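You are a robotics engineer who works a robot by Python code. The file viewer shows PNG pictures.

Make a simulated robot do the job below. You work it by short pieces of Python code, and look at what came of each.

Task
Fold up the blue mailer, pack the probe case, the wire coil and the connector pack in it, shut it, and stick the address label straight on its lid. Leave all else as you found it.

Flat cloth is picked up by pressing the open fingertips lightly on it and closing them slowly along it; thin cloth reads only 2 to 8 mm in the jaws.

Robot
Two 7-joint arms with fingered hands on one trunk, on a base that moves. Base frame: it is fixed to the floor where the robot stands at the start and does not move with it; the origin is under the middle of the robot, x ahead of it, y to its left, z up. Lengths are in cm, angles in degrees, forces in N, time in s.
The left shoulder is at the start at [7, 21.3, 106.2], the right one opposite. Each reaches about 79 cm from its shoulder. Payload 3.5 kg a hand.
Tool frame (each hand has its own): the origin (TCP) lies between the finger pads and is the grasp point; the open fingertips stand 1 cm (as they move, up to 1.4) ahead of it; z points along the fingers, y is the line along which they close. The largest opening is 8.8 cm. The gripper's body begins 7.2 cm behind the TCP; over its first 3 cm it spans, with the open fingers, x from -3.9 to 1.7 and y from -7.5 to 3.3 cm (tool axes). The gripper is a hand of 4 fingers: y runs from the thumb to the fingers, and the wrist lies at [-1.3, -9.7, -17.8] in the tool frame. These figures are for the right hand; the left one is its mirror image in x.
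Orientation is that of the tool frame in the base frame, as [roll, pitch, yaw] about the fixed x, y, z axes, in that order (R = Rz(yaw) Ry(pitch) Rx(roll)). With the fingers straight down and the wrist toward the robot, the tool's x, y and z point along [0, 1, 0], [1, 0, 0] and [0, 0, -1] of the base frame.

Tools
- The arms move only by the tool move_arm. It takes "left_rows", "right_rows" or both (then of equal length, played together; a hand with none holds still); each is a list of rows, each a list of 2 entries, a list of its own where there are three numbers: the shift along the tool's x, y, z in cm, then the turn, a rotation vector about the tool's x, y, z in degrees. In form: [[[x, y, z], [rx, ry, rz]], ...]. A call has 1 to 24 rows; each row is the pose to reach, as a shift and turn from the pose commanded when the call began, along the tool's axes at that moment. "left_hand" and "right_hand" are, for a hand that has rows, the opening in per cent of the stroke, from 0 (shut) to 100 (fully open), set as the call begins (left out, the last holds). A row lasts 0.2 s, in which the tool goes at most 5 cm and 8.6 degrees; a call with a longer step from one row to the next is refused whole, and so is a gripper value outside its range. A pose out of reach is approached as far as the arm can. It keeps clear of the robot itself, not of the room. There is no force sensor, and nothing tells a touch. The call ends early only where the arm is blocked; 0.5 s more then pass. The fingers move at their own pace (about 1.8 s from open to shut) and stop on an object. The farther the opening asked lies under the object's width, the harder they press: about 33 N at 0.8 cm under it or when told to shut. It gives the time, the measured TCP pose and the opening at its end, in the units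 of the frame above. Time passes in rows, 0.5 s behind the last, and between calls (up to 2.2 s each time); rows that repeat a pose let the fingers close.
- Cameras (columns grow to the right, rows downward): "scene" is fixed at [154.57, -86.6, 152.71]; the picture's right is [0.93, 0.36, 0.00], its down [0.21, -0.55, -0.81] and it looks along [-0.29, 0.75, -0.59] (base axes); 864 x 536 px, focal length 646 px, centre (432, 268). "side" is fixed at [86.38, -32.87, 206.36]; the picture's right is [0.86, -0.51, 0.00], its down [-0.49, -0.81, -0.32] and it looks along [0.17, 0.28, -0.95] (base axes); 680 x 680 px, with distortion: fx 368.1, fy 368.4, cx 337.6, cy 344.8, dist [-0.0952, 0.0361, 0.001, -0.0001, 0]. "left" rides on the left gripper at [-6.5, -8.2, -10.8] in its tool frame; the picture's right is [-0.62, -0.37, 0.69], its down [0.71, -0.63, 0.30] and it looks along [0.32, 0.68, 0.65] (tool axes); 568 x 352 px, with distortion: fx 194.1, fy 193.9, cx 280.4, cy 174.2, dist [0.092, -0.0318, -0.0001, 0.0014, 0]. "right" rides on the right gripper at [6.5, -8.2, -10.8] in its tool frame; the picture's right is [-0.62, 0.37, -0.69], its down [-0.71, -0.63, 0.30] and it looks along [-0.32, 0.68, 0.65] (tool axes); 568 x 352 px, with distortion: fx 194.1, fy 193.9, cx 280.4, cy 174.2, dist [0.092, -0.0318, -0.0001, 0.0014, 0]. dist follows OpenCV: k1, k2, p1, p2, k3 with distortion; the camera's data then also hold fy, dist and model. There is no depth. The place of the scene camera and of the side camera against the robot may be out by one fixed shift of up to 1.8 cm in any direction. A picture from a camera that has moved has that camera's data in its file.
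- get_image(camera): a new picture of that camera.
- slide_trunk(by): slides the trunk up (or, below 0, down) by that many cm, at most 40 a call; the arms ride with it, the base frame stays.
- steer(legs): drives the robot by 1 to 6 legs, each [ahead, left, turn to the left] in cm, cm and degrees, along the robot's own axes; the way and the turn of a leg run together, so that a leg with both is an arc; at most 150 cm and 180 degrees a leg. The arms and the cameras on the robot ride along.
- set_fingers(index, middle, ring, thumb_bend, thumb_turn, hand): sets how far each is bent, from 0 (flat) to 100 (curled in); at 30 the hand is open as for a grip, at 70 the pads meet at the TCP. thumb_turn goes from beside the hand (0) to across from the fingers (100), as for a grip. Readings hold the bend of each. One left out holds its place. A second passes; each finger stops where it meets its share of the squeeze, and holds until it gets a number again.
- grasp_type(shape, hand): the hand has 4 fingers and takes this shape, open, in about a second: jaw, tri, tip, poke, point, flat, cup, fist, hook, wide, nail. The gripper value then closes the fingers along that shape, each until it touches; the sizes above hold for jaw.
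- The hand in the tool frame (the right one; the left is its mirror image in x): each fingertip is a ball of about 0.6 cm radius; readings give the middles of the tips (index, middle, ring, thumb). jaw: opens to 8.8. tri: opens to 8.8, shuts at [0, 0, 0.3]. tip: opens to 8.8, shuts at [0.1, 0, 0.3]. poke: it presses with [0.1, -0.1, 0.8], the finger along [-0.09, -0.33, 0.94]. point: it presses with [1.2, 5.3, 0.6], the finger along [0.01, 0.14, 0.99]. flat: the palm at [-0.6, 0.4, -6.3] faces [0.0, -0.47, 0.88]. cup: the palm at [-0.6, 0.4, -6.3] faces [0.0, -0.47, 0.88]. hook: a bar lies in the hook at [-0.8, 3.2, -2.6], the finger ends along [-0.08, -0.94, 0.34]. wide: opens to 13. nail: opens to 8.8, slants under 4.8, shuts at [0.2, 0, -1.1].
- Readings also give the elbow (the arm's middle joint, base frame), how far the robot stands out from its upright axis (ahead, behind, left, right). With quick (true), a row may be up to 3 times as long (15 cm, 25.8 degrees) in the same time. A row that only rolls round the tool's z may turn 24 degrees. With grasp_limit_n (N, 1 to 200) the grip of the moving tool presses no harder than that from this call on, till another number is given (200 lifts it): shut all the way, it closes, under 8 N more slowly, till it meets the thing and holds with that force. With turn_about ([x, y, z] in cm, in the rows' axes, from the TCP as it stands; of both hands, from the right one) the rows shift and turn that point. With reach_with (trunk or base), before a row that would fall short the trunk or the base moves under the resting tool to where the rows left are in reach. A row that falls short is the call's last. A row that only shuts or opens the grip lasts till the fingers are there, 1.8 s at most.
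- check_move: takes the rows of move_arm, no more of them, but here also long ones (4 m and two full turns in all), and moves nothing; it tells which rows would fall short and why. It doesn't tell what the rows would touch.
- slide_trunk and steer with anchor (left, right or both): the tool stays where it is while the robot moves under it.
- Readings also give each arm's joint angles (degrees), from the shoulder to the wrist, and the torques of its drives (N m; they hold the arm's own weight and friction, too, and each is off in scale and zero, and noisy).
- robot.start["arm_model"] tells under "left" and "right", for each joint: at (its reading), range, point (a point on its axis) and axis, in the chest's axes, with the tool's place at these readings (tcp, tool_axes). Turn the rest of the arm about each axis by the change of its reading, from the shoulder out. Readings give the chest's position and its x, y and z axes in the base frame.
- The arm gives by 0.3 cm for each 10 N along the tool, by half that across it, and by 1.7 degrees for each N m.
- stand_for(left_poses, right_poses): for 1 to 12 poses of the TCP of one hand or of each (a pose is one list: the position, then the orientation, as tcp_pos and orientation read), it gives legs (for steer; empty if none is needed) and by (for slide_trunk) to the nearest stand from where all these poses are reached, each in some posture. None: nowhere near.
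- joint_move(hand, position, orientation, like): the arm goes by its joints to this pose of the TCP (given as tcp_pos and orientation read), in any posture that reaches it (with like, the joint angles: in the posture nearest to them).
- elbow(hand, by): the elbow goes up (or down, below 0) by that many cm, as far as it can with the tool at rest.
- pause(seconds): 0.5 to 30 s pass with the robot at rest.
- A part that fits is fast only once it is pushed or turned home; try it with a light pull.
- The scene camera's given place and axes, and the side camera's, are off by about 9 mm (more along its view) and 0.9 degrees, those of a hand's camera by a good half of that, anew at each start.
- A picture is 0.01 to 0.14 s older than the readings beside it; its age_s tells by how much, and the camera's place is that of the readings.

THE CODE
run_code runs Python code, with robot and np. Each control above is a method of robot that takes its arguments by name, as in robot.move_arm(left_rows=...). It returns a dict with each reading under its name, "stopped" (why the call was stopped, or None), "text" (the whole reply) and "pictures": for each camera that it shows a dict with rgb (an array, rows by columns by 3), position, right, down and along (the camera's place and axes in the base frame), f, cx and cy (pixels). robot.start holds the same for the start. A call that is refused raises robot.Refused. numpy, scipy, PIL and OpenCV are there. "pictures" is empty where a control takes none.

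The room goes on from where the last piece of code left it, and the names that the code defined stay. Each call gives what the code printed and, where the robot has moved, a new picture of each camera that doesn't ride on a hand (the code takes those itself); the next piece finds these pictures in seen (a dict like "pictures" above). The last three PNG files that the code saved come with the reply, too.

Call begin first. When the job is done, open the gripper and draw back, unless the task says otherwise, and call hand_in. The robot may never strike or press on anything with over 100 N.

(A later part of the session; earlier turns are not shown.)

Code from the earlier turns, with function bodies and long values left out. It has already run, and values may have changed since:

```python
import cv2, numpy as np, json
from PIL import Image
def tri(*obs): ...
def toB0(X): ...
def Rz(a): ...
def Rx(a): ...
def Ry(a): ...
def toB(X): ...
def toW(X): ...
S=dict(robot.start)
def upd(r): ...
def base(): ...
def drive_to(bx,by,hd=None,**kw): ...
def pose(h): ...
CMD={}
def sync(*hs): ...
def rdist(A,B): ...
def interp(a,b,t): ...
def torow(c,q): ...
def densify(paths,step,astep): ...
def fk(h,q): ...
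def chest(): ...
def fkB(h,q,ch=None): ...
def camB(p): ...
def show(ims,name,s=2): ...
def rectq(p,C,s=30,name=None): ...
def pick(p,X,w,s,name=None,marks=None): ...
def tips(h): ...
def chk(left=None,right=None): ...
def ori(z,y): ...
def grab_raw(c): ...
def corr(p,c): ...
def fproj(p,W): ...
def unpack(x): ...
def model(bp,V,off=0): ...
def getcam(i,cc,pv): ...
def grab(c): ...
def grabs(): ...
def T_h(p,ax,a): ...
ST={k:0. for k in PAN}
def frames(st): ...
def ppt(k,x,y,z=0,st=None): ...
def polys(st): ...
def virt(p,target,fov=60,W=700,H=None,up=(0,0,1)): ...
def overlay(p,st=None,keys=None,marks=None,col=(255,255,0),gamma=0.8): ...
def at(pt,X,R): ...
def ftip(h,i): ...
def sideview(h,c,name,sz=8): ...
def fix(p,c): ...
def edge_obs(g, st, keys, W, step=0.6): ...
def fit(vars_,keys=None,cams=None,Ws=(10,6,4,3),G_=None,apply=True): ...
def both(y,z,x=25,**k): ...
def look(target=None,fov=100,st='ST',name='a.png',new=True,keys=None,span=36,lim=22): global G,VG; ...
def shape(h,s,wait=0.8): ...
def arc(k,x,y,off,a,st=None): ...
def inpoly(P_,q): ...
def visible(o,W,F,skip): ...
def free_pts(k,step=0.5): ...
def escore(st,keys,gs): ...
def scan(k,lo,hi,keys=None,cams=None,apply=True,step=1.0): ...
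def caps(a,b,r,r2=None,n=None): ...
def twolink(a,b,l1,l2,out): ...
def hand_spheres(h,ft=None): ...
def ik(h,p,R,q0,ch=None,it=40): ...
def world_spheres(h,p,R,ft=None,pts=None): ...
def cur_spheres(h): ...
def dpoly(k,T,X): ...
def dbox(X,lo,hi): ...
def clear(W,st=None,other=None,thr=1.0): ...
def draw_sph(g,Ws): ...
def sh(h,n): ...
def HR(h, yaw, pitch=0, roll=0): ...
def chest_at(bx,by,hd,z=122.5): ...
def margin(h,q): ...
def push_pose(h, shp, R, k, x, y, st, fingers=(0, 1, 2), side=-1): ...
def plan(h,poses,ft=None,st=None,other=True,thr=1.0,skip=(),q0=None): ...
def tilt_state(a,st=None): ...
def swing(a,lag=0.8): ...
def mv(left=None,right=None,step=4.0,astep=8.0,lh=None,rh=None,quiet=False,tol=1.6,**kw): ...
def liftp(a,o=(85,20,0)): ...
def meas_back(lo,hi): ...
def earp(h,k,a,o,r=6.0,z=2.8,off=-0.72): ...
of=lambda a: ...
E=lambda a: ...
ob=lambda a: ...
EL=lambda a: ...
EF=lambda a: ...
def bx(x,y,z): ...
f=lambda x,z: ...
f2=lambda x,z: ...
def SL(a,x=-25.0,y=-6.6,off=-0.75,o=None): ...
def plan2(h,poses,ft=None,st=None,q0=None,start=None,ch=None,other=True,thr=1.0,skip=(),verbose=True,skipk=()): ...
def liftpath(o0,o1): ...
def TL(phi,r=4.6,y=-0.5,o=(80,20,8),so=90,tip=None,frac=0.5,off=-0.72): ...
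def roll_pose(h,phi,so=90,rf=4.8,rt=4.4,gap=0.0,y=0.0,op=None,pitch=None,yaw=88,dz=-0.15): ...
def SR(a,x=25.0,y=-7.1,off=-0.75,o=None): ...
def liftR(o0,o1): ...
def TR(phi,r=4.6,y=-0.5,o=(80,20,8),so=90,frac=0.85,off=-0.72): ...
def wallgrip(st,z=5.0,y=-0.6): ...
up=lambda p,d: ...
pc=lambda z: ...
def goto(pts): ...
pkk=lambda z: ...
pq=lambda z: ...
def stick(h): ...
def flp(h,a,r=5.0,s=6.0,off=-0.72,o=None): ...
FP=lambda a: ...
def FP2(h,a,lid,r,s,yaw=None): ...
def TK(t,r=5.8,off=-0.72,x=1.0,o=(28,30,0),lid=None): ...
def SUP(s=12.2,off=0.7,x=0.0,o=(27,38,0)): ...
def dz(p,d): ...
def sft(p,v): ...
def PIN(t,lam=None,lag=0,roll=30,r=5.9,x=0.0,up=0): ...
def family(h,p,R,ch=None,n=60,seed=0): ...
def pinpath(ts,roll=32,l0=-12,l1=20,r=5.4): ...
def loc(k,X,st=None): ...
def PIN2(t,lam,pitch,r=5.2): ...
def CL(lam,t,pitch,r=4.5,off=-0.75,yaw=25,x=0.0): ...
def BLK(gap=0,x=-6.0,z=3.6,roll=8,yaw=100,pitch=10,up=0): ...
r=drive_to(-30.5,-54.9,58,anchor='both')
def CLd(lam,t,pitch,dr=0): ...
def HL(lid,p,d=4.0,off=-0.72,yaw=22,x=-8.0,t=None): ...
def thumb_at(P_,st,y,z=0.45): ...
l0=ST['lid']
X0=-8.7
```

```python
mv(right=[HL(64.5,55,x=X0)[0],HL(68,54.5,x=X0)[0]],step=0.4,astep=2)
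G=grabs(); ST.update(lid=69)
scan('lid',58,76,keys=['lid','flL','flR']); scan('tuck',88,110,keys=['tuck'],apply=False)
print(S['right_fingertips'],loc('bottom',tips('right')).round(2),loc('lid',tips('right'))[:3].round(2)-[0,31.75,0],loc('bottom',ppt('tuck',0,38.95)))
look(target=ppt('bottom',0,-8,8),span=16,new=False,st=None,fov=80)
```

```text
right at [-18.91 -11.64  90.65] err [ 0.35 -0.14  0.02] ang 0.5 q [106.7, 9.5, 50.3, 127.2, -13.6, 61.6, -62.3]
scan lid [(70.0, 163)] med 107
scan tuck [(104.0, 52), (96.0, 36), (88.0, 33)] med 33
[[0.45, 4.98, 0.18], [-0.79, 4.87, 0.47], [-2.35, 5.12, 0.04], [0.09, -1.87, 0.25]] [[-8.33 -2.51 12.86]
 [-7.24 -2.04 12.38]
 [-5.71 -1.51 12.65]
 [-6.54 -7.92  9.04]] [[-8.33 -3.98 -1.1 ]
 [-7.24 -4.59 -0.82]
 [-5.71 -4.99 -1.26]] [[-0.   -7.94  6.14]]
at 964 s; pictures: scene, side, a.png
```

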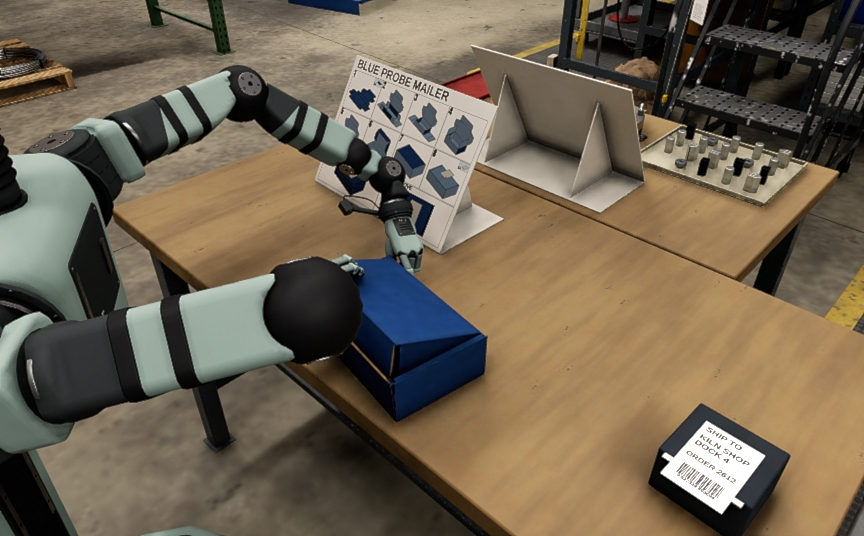

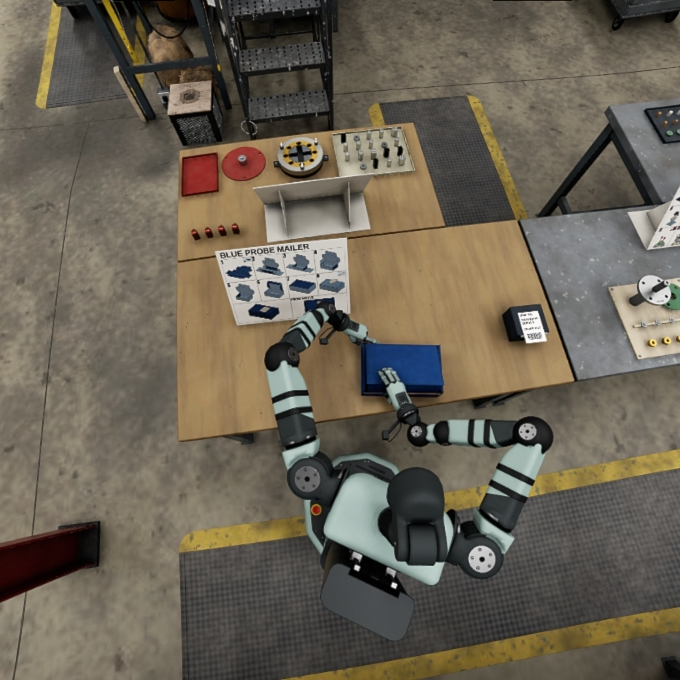

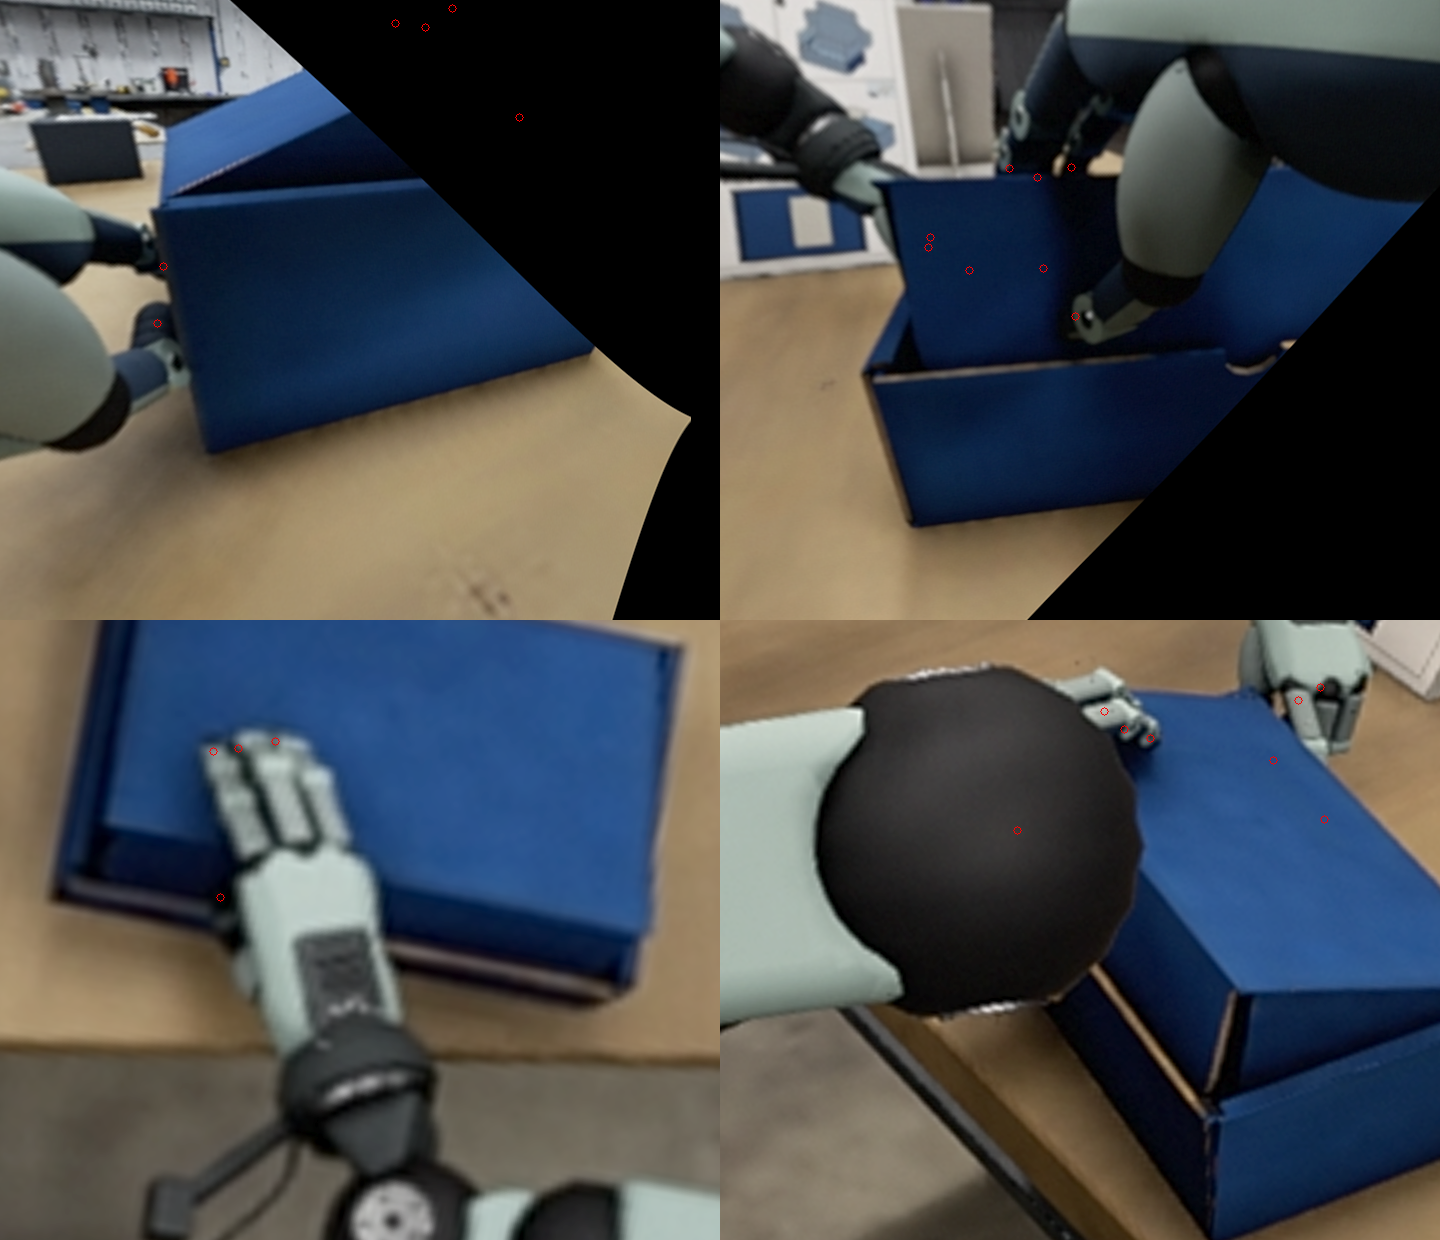

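```python
F2=np.array(S['right_fingertips'])
H=[HL(69,45,x=X0,t=97),HL(70,36,x=X0,t=96)]
plan2('right',[h[0] for h in H],st=[h[1] for h in H],ft=F2,thr=1.0)
mv(right=[h[0] for h in H],step=0.5,astep=2)
upd(robot.set_fingers(thumb_bend=30,hand='right')); print(S['right_bend'],S['right_fingertips'])
H=[HL(76,30,x=X0,t=95),HL(83,24,x=X0,t=90),HL(89,20,x=X0,t=88)]
plan2('right',[h[0] for h in H],st=[h[1] for h in H],thr=1.5)
mv(right=[h[0] for h in H[:2]],step=0.5,astep=2)
G=grabs(); ST.update(lid=83,tuck=90)
scan('lid',74,92,keys=['lid'])
print(loc('lid',tips('right'))[:3].round(2)-[0,31.75,0],S['right_joint torques'])
look(target=ppt('bottom',0,-4,8),span=18,new=False,st=None,fov=90)
```

```text
0 [-19.1 -11.9  91.1] e0.0 m18 [107, 12, 65, 126, 22, 52, -39] [(-0.3, 'middle', 'lid'), (0.0, 'index', 'lid'), (0.1, 'thumb', 'tuck'), (0.2, 'ring', 'lid')]
1 [-18.9 -12.2  91.6] e0.0 m21 [110, 10, 70, 123, 36, 39, -29] [(-0.3, 'middle', 'lid'), (0.0, 'index', 'lid'), (0.2, 'ring', 'lid'), (0.6, 'thumb', 'tuck')]
right at [-18.59 -12.1   91.41] err [ 0.36  0.08 -0.16] ang 0.6 q [115.3, 9.4, 65.3, 124.2, 30.6, 39.5, -26.8]
[29.0, 29.0, 30.0, 31.0, 100.0] [[0.59, 5.09, 0.23], [-0.89, 5.08, 0.29], [-2.35, 5.12, 0.04], [-0.42, -4.86, 0.14]]
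0 [-18.9 -12.6  90.4] e0.0 m20 [115, 7, 64, 123, 32, 40, -27] [(0.0, 'index', 'lid'), (-0.0, 'middle', 'lid'), (0.2, 'ring', 'lid')]
1 [-18.9 -12.9  89. ] e0.0 m20 [113, 5, 63, 124, 32, 44, -28] [(0.0, 'index', 'lid'), (-0.0, 'middle', 'lid'), (0.2, 'ring', 'lid')]
2 [-18.9 -13.   87.7] e0.0 m20 [112, 4, 61, 124, 30, 49, -31] [(0.0, 'index', 'lid'), (-0.0, 'middle', 'lid'), (0.2, 'ring', 'lid')]
right at [-18.57 -12.97  88.94] err [ 0.31 -0.04 -0.07] ang 0.5 q [113.6, 5.9, 62.4, 124.7, 31.1, 45.0, -28.9]
scan lid [(83.0, 175), (92.0, 133)] med 119
[[-8.36 -3.99 -0.68]
 [-7.2  -4.63 -0.63]
 [-5.82 -5.12 -0.88]] [10.6, 3.47, 5.2, -0.91, -0.54, 0.23, 0.18]
at 969 s; pictures: scene, side, a.png
```

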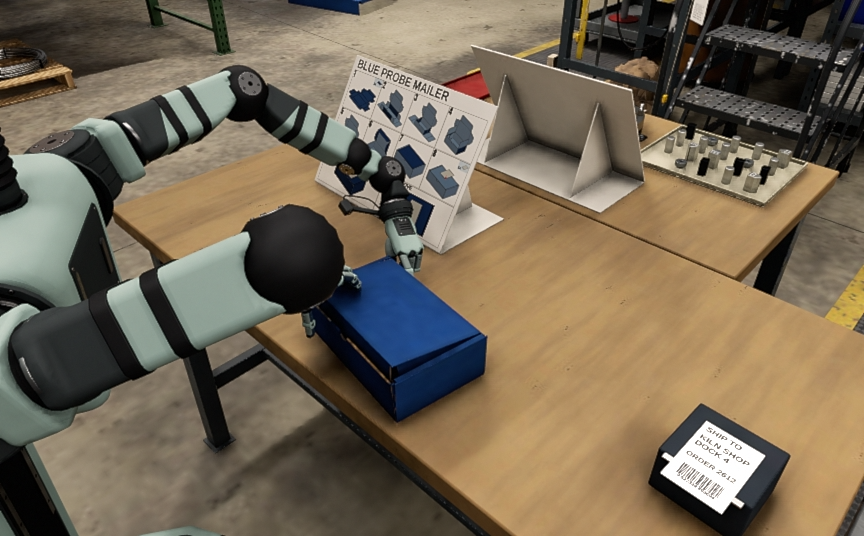

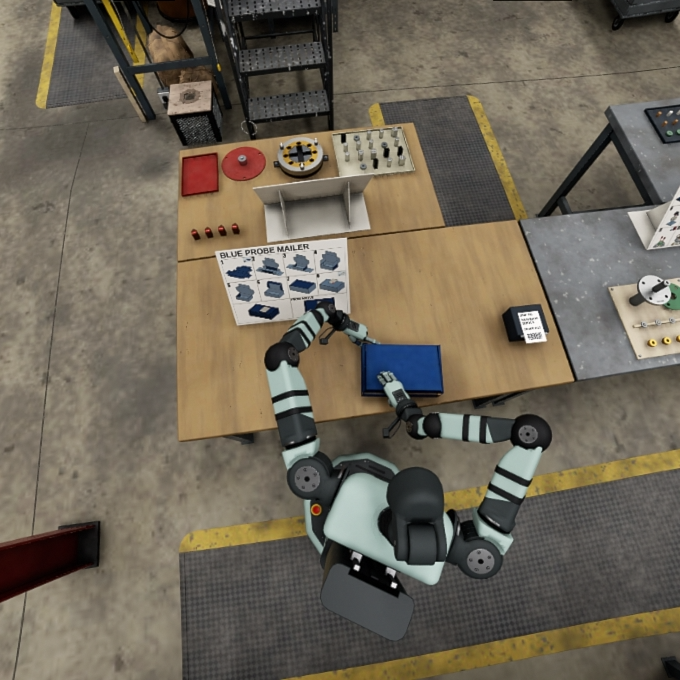

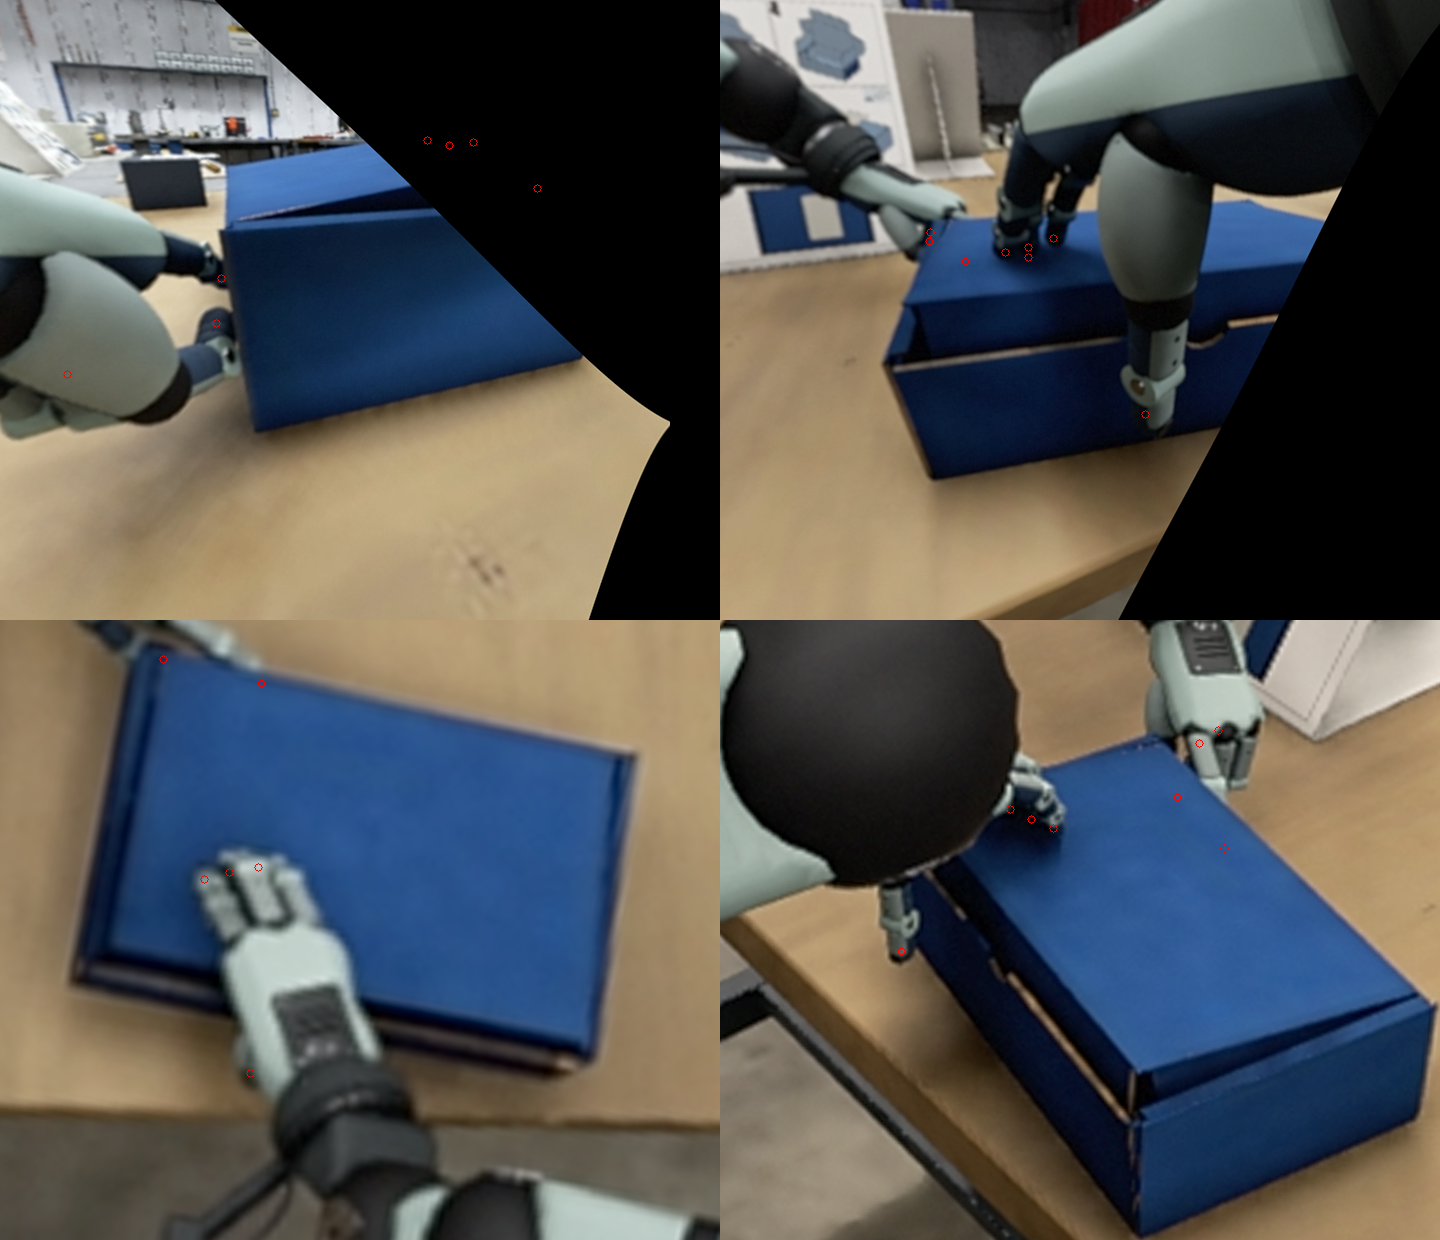

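```python
mv(left=sft(CMD['left'],Rz(ST['th'])@np.array([0,2.0,0.5])),quiet=True)
for l in (88,90.5,92.5,94.5):
    mv(right=HL(l,18,x=X0)[0],step=0.4,astep=2)
    e=pose('right')[0][2]-CMD['right'][0][2]
    print(l,loc('bottom',tips('right'))[:3,2].round(2),S['right_joint torques'],S['right_bend'])
    if e>0.45: break
G=grabs(); ST.update(lid=91,tuck=88)
scan('lid',84,96,keys=['lid'],step=0.5)
look(target=ppt('bottom',0,-4,8),span=18,new=False,st=None,fov=90)
```

```text
right at [-18.62 -13.09  88.  ] err [ 0.22  0.01 -0.11] ang 0.4 q [112.8, 4.4, 62.4, 123.9, 33.5, 45.0, -28.5]
88 [8.81 8.72 8.94] [11.13, 3.52, 5.32, -0.23, -0.67, 0.32, 0.04] [30.0, 29.0, 30.0, 30.0, 100.0]
right at [-18.51 -13.1   87.45] err [ 0.33 -0.01  0.05] ang 0.5 q [111.0, 4.2, 60.6, 124.4, 30.2, 49.7, -31.6]
90.5 [8.45 8.38 8.63] [10.37, 3.36, 4.58, -0.63, -0.55, 0.51, 0.11] [30.0, 29.0, 30.0, 30.0, 100.0]
right at [-18.67 -13.01  86.65] err [ 0.17  0.04 -0.19] ang 0.6 q [109.6, 3.8, 59.1, 124.5, 27.5, 53.5, -34.5]
92.5 [7.8  7.76 8.03] [10.57, 2.4, 4.41, -0.79, -0.58, 0.41, 0.05] [30.0, 30.0, 30.0, 30.0, 100.0]
right at [-18.54 -13.13  86.36] err [ 0.29 -0.13  0.08] ang 1.0 q [108.0, 4.3, 57.8, 125.0, 23.2, 57.4, -39.2]
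94.5 [7.76 7.67 7.96] [9.11, 2.39, 3.23, -0.48, -0.18, -0.27, 0.08] [29.0, 29.0, 30.0, 30.0, 100.0]
scan lid [(91.5, 150)] med 106
at 973 s; pictures: scene, side, a.png
```

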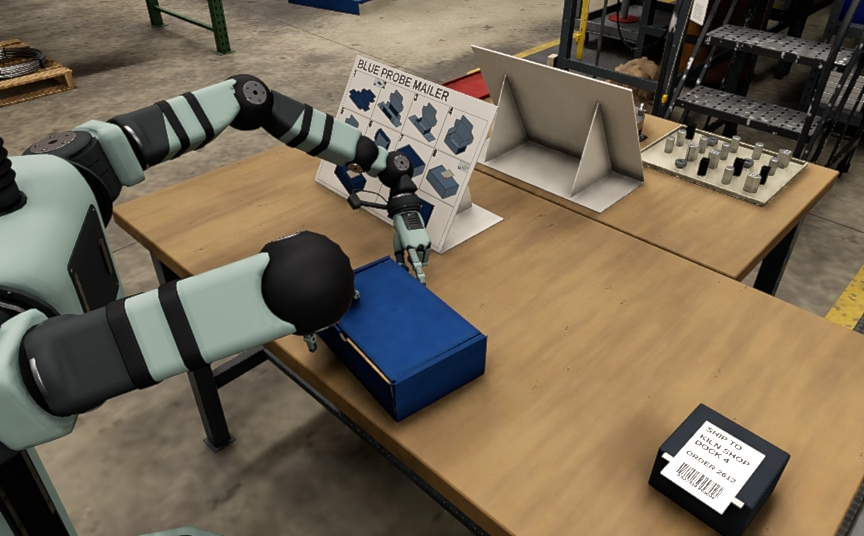

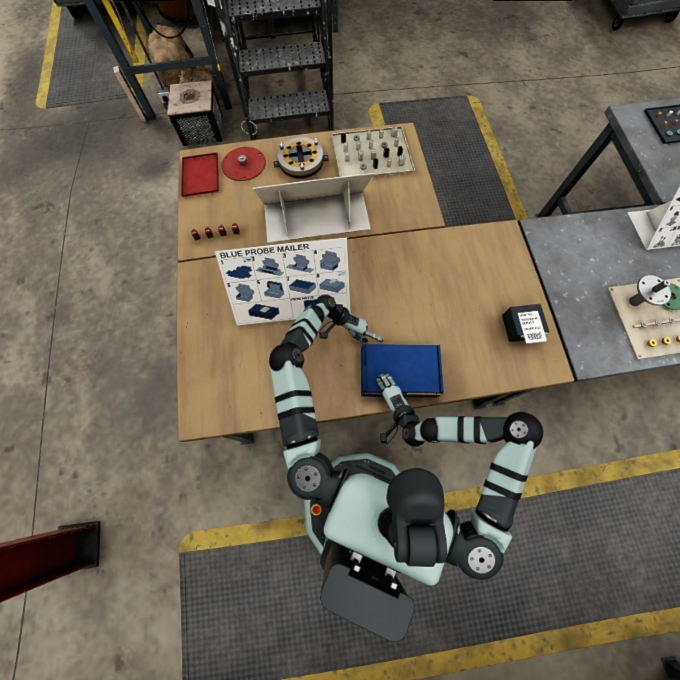

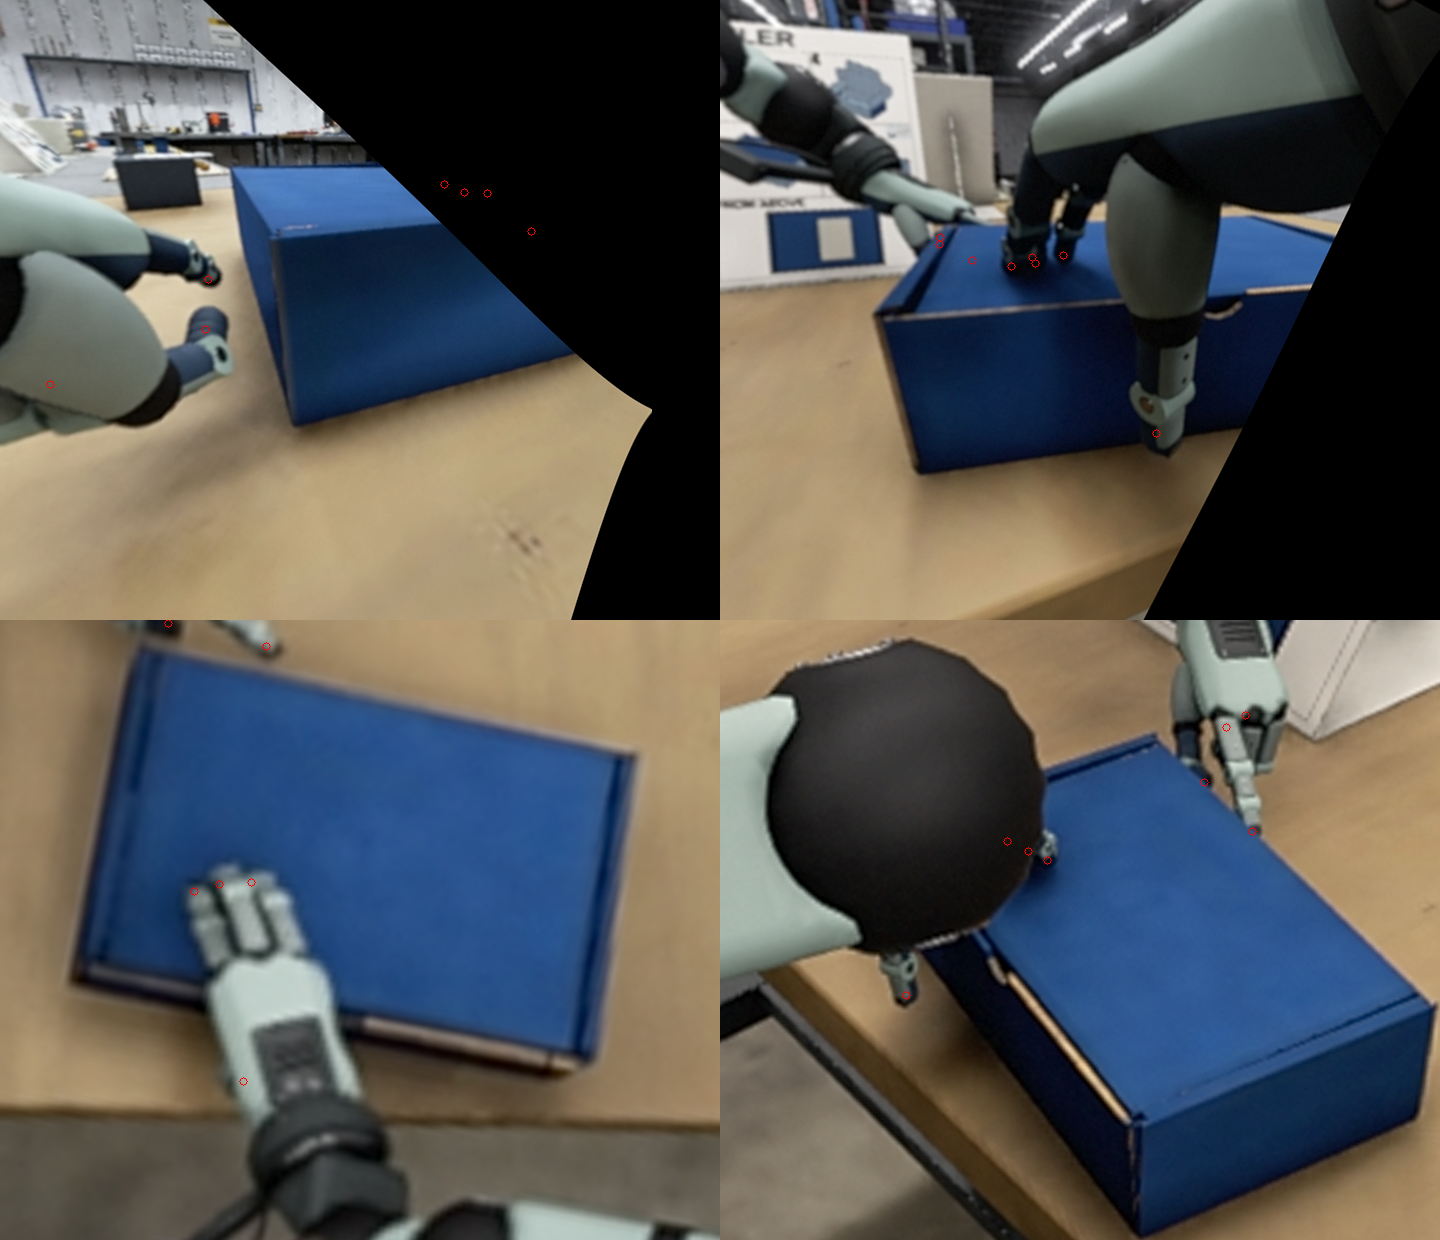

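```python
mv(right=sft(CMD['right'],[0,0,2.5]),step=0.6,quiet=True)
mv(right=sft(CMD['right'],[2,-1,7]),left=[sft(CMD['left'],[-5,0,4]),sft(CMD['left'],[-10,-3,12])],step=2)
upd(robot.pause(seconds=5))
G=grabs()
scan('lid',80,96,keys=['lid'],step=0.5)
look(target=ppt('bottom',0,-2,8),span=18,new=False,st=None,fov=90)
```

```text
left at [-32.8    5.47  93.16] err [ 0.08 -0.09  0.15] ang 0.6 q [139.6, 50.9, 5.0, 83.4, -8.5, -65.7, -94.6]
right at [-16.51 -14.11  95.52] err [ 0.32 -0.12 -0.26] ang 0.1 q [124.6, 10.9, 67.8, 132.8, 39.6, 42.8, -21.3]
scan lid [(92.0, 217), (88.5, 161), (84.5, 132)] med 140
at 982 s; pictures: scene, side, a.png
```

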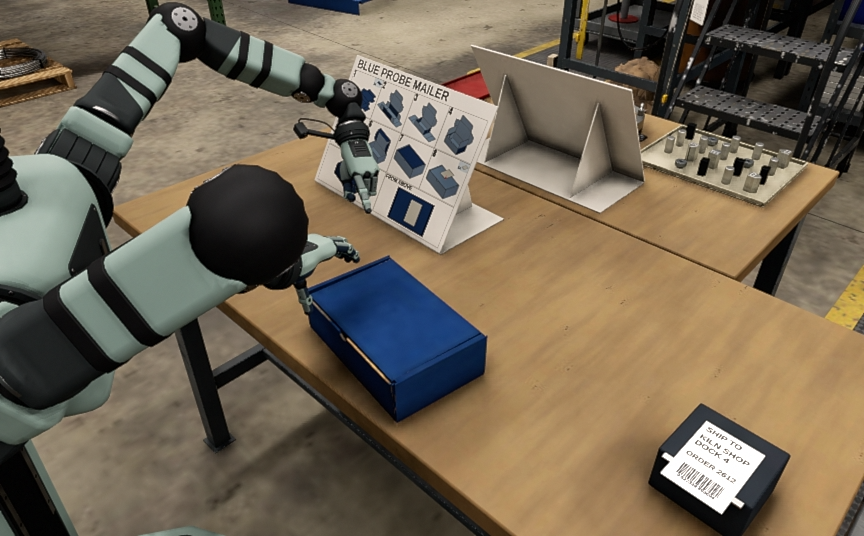

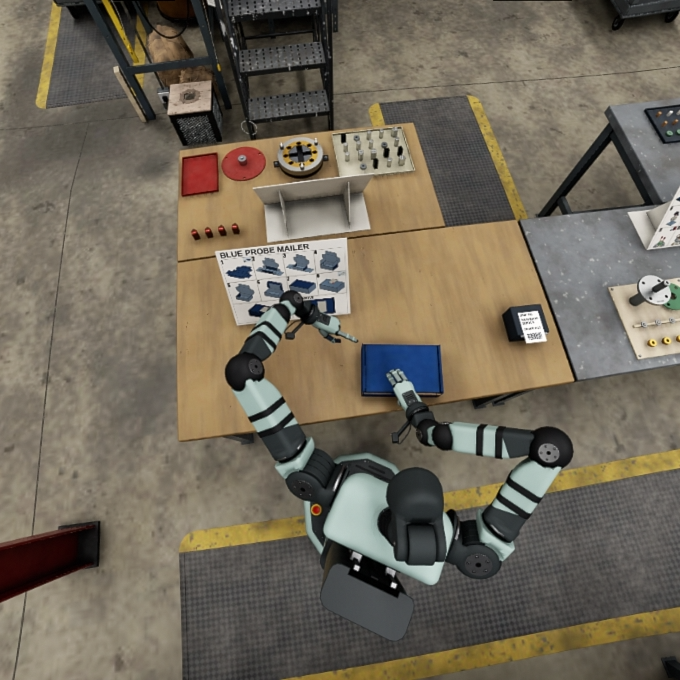

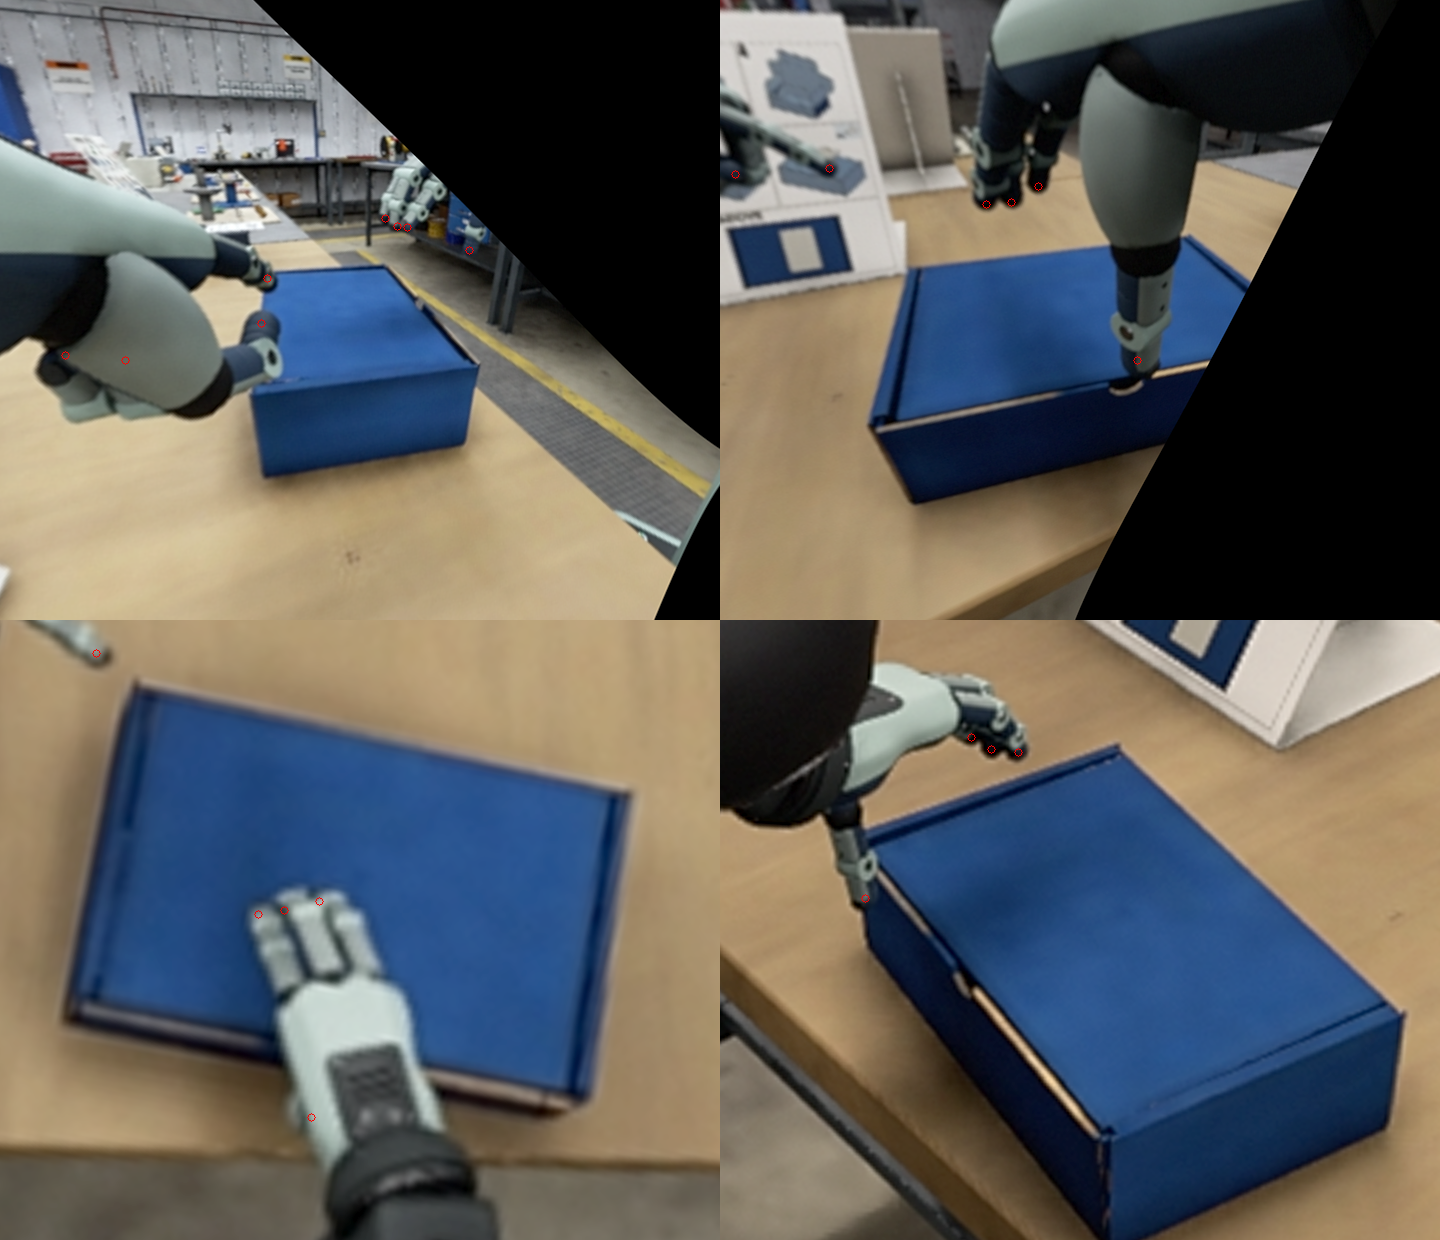

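```python
fit(['x','y','th'],['soL','soR','lid','back','sbL','sbR'],Ws=(5,4,3))
LT=(np.array([-33,-8,103.]),HR('left',50,15)); RT=(np.array([-4,-16,103.]),HR('right',15,15))
plan2('left',[LT],thr=3); plan2('right',[RT],thr=3); chk(left=LT,right=RT)
mv(left=LT,right=RT)
upd(robot.slide_trunk(by=8)); sync()
r=drive_to(-30,-64,90); sync(); print(r['stopped'],pose('left')[0],pose('right')[0],chest()[0])
```

```text
fit {'x': -11.5, 'y': -6.23, 'th': -9.83} rms 0.89 {'back': 152, 'lid': 176, 'sbR': 56, 'soL': 117, 'soR': 67, 'sbL': 67}
0 [-33.  -8. 103.] e2.9 m2 [154, -12, -71, 142, -82, -9, -48] []
0 [ -4. -16. 103.] e0.0 m11 [133, 41, 67, 129, 36, 8, -45] []
left hand would fall short: row 1 (row 1: joint 1, 4 at its end (1 is at the shoulder); short by 0.8 cm and 3.0 degrees; the last pose is in reach with the trunk moved by -5.0 cm; with reach_with the robot looks for a place from which the rows are in reach)
left fingertips at the last pose, as now bent (base frame): [[106.1, -8.4, 107.2], [96.9, -9.5, 107.6], [96.2, -8.4, 108.0], [101.4, -10.9, 106.6]]
right fingertips at the last pose, as now bent (base frame): [[123.0, -23.4, 103.9], [124.3, -23.6, 103.7], [125.8, -23.7, 104.1], [122.6, -33.1, 101.4]]
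NOTE {'left hand out of reach, approached as far as the arm can': 'row 8 (row 8: joint 1, 4 at its end (1 is at the shoulder); short by 0.8 cm and 3.0 degrees)'}
left at [-33.09  -6.54 102.63] err [-0.09  1.46 -0.37] 4.414644828410428 [172.0, -1.3, -55.1, 146.3, -57.0, -6.0, -56.2]
right at [ -3.73 -15.99 102.77] err [ 0.27  0.01 -0.23] 0.1160909941845252 [134.9, 41.2, 64.8, 129.6, 34.2, 9.0, -44.6]
Traceback (most recent call last):
  File "code184", line 4, in <module>
    mv(left=LT,right=RT)
    ~~^^^^^^^^^^^^^^^^^^
  File "code54", line 20, in mv
    sync(*D); raise RuntimeError('short/stopped')
              ^^^^^^^^^^^^^^^^^^^^^^^^^^^^^^^^^^^
RuntimeError: short/stopped
at 984 s; pictures: scene, side
```

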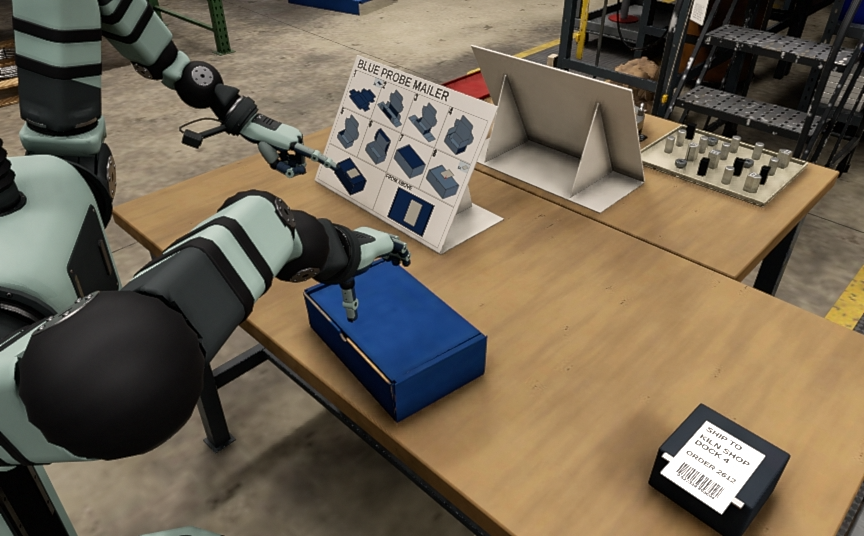

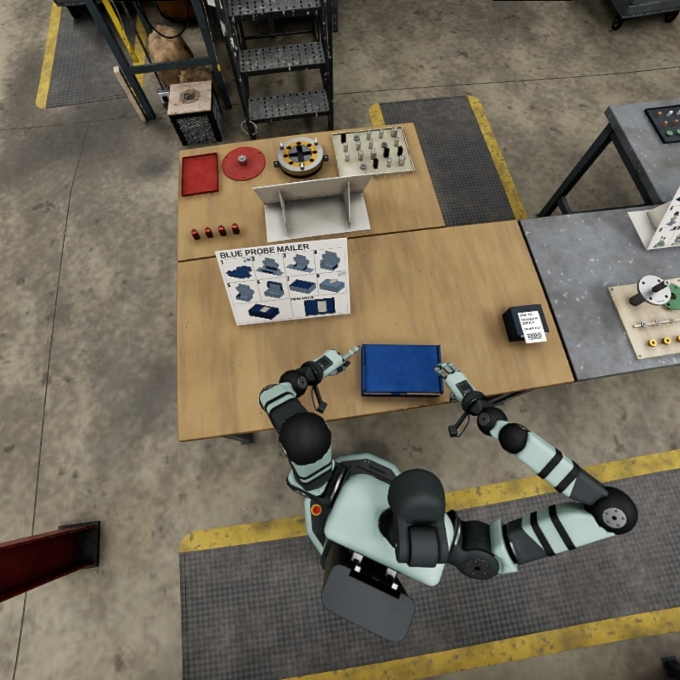

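```python
mv(left=(np.array([-31,-1,99.]),HR('left',55,12)),tol=2.5)
r=upd(robot.slide_trunk(by=11,anchor='both')); sync(); print(chest()[0],S['left_joint angles'],S['right_joint angles'])
r=drive_to(-22,-61,90,anchor='both'); sync(); print(r['stopped'],pose('left')[0],pose('right')[0],S['left_joint angles'],S['right_joint angles'],S['left_elbow'])
```

```text
left at [-30.68  -1.74  99.35] err [ 0.32 -0.74  0.35] ang 2.2 q [157.7, -0.2, -49.4, 138.2, -61.5, 5.6, -52.7]
[-29.25 -51.72 122.13] [137.4, 14.4, -41.5, 137.0, -65.4, 22.4, -71.0] [118.0, 40.6, 57.7, 131.7, 23.0, 26.3, -58.8]
base [-22.05 -60.87  90.36]
None [-30.95  -1.87  99.32] [ -3.7  -15.15 102.72] [127.6, -6.2, -15.3, 98.4, -53.9, 9.2, -43.2] [132.1, 65.1, 47.4, 145.7, 43.5, 35.2, -39.5] [83.75, -26.2, 137.85]
at 995 s; pictures: scene, side
```

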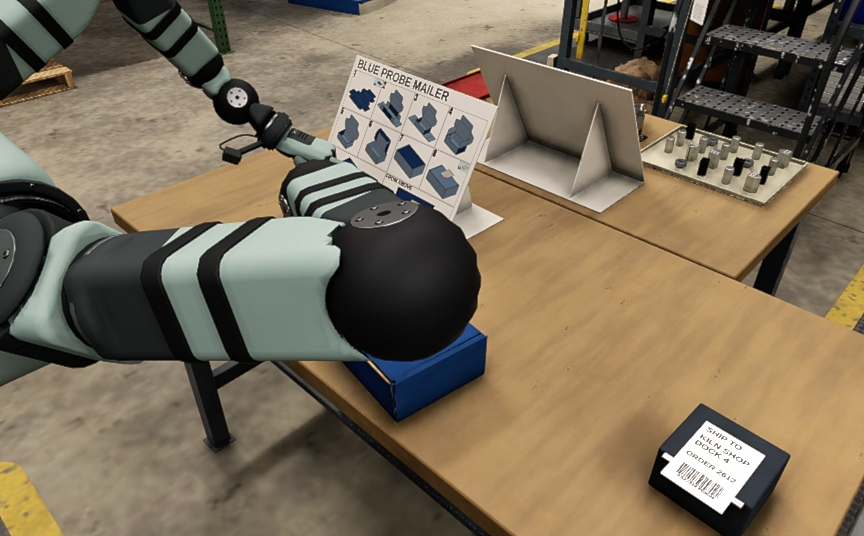

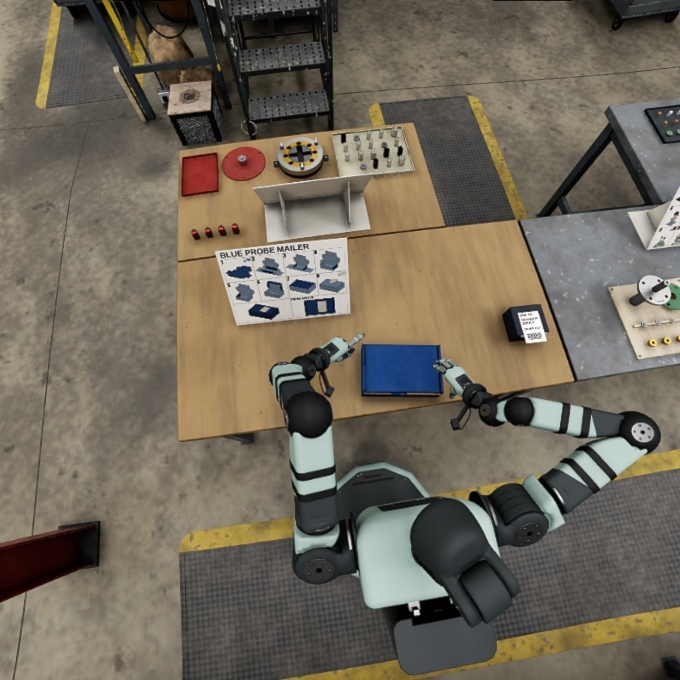

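```python
mv(right=(np.array([-2,-6,103.]),HR('right',15,15)),quiet=True)
upd(robot.elbow(hand='left',by=-10)); sync()
Lp=(np.array([-29,4,97.]),HR('left',5,25,0)); plan2('left',[Lp],thr=4)
mv(left=Lp)
G=grabs()
def plane_img(g,O,U,V,w,h,s=20):
    a,b=np.meshgrid(np.arange(0,w,1/s),np.arange(h,0,-1/s)); W=O+a[...,None]*U+b[...,None]*V
    uv=fproj(g,W.reshape(-1,3)); uv=np.nan_to_num(uv,nan=-10).astype(np.float32)
    return cv2.remap(g['rgb'],uv[:,0].reshape(a.shape),uv[:,1].reshape(a.shape),cv2.INTER_CUBIC)
O=np.array([-66.76,20.86,80.3]);U=np.array([-24.2,18.4,80.3])-O;V=np.array([-65.9,35.3,106.7])-O
w=np.linalg.norm(U);U/=w;V-=U*(U@V);h=np.linalg.norm(V);V/=h
Image.fromarray(np.vstack([plane_img(G['left'],O,U,V,w,h*0.62,32),plane_img(G['scene'],O,U,V,w,h*0.62,32)])).save('s.png')
```

```text
0 [-29.   4.  97.] e0.0 m38 [90, 30, 75, 100, 31, 56, -50] []
left at [-29.25   4.02  97.03] err [-0.25  0.02  0.03] ang 0.4 q [89.1, 30.7, 74.5, 101.0, 29.1, 57.4, -52.5]
at 1001 s; pictures: scene, side, s.png
```

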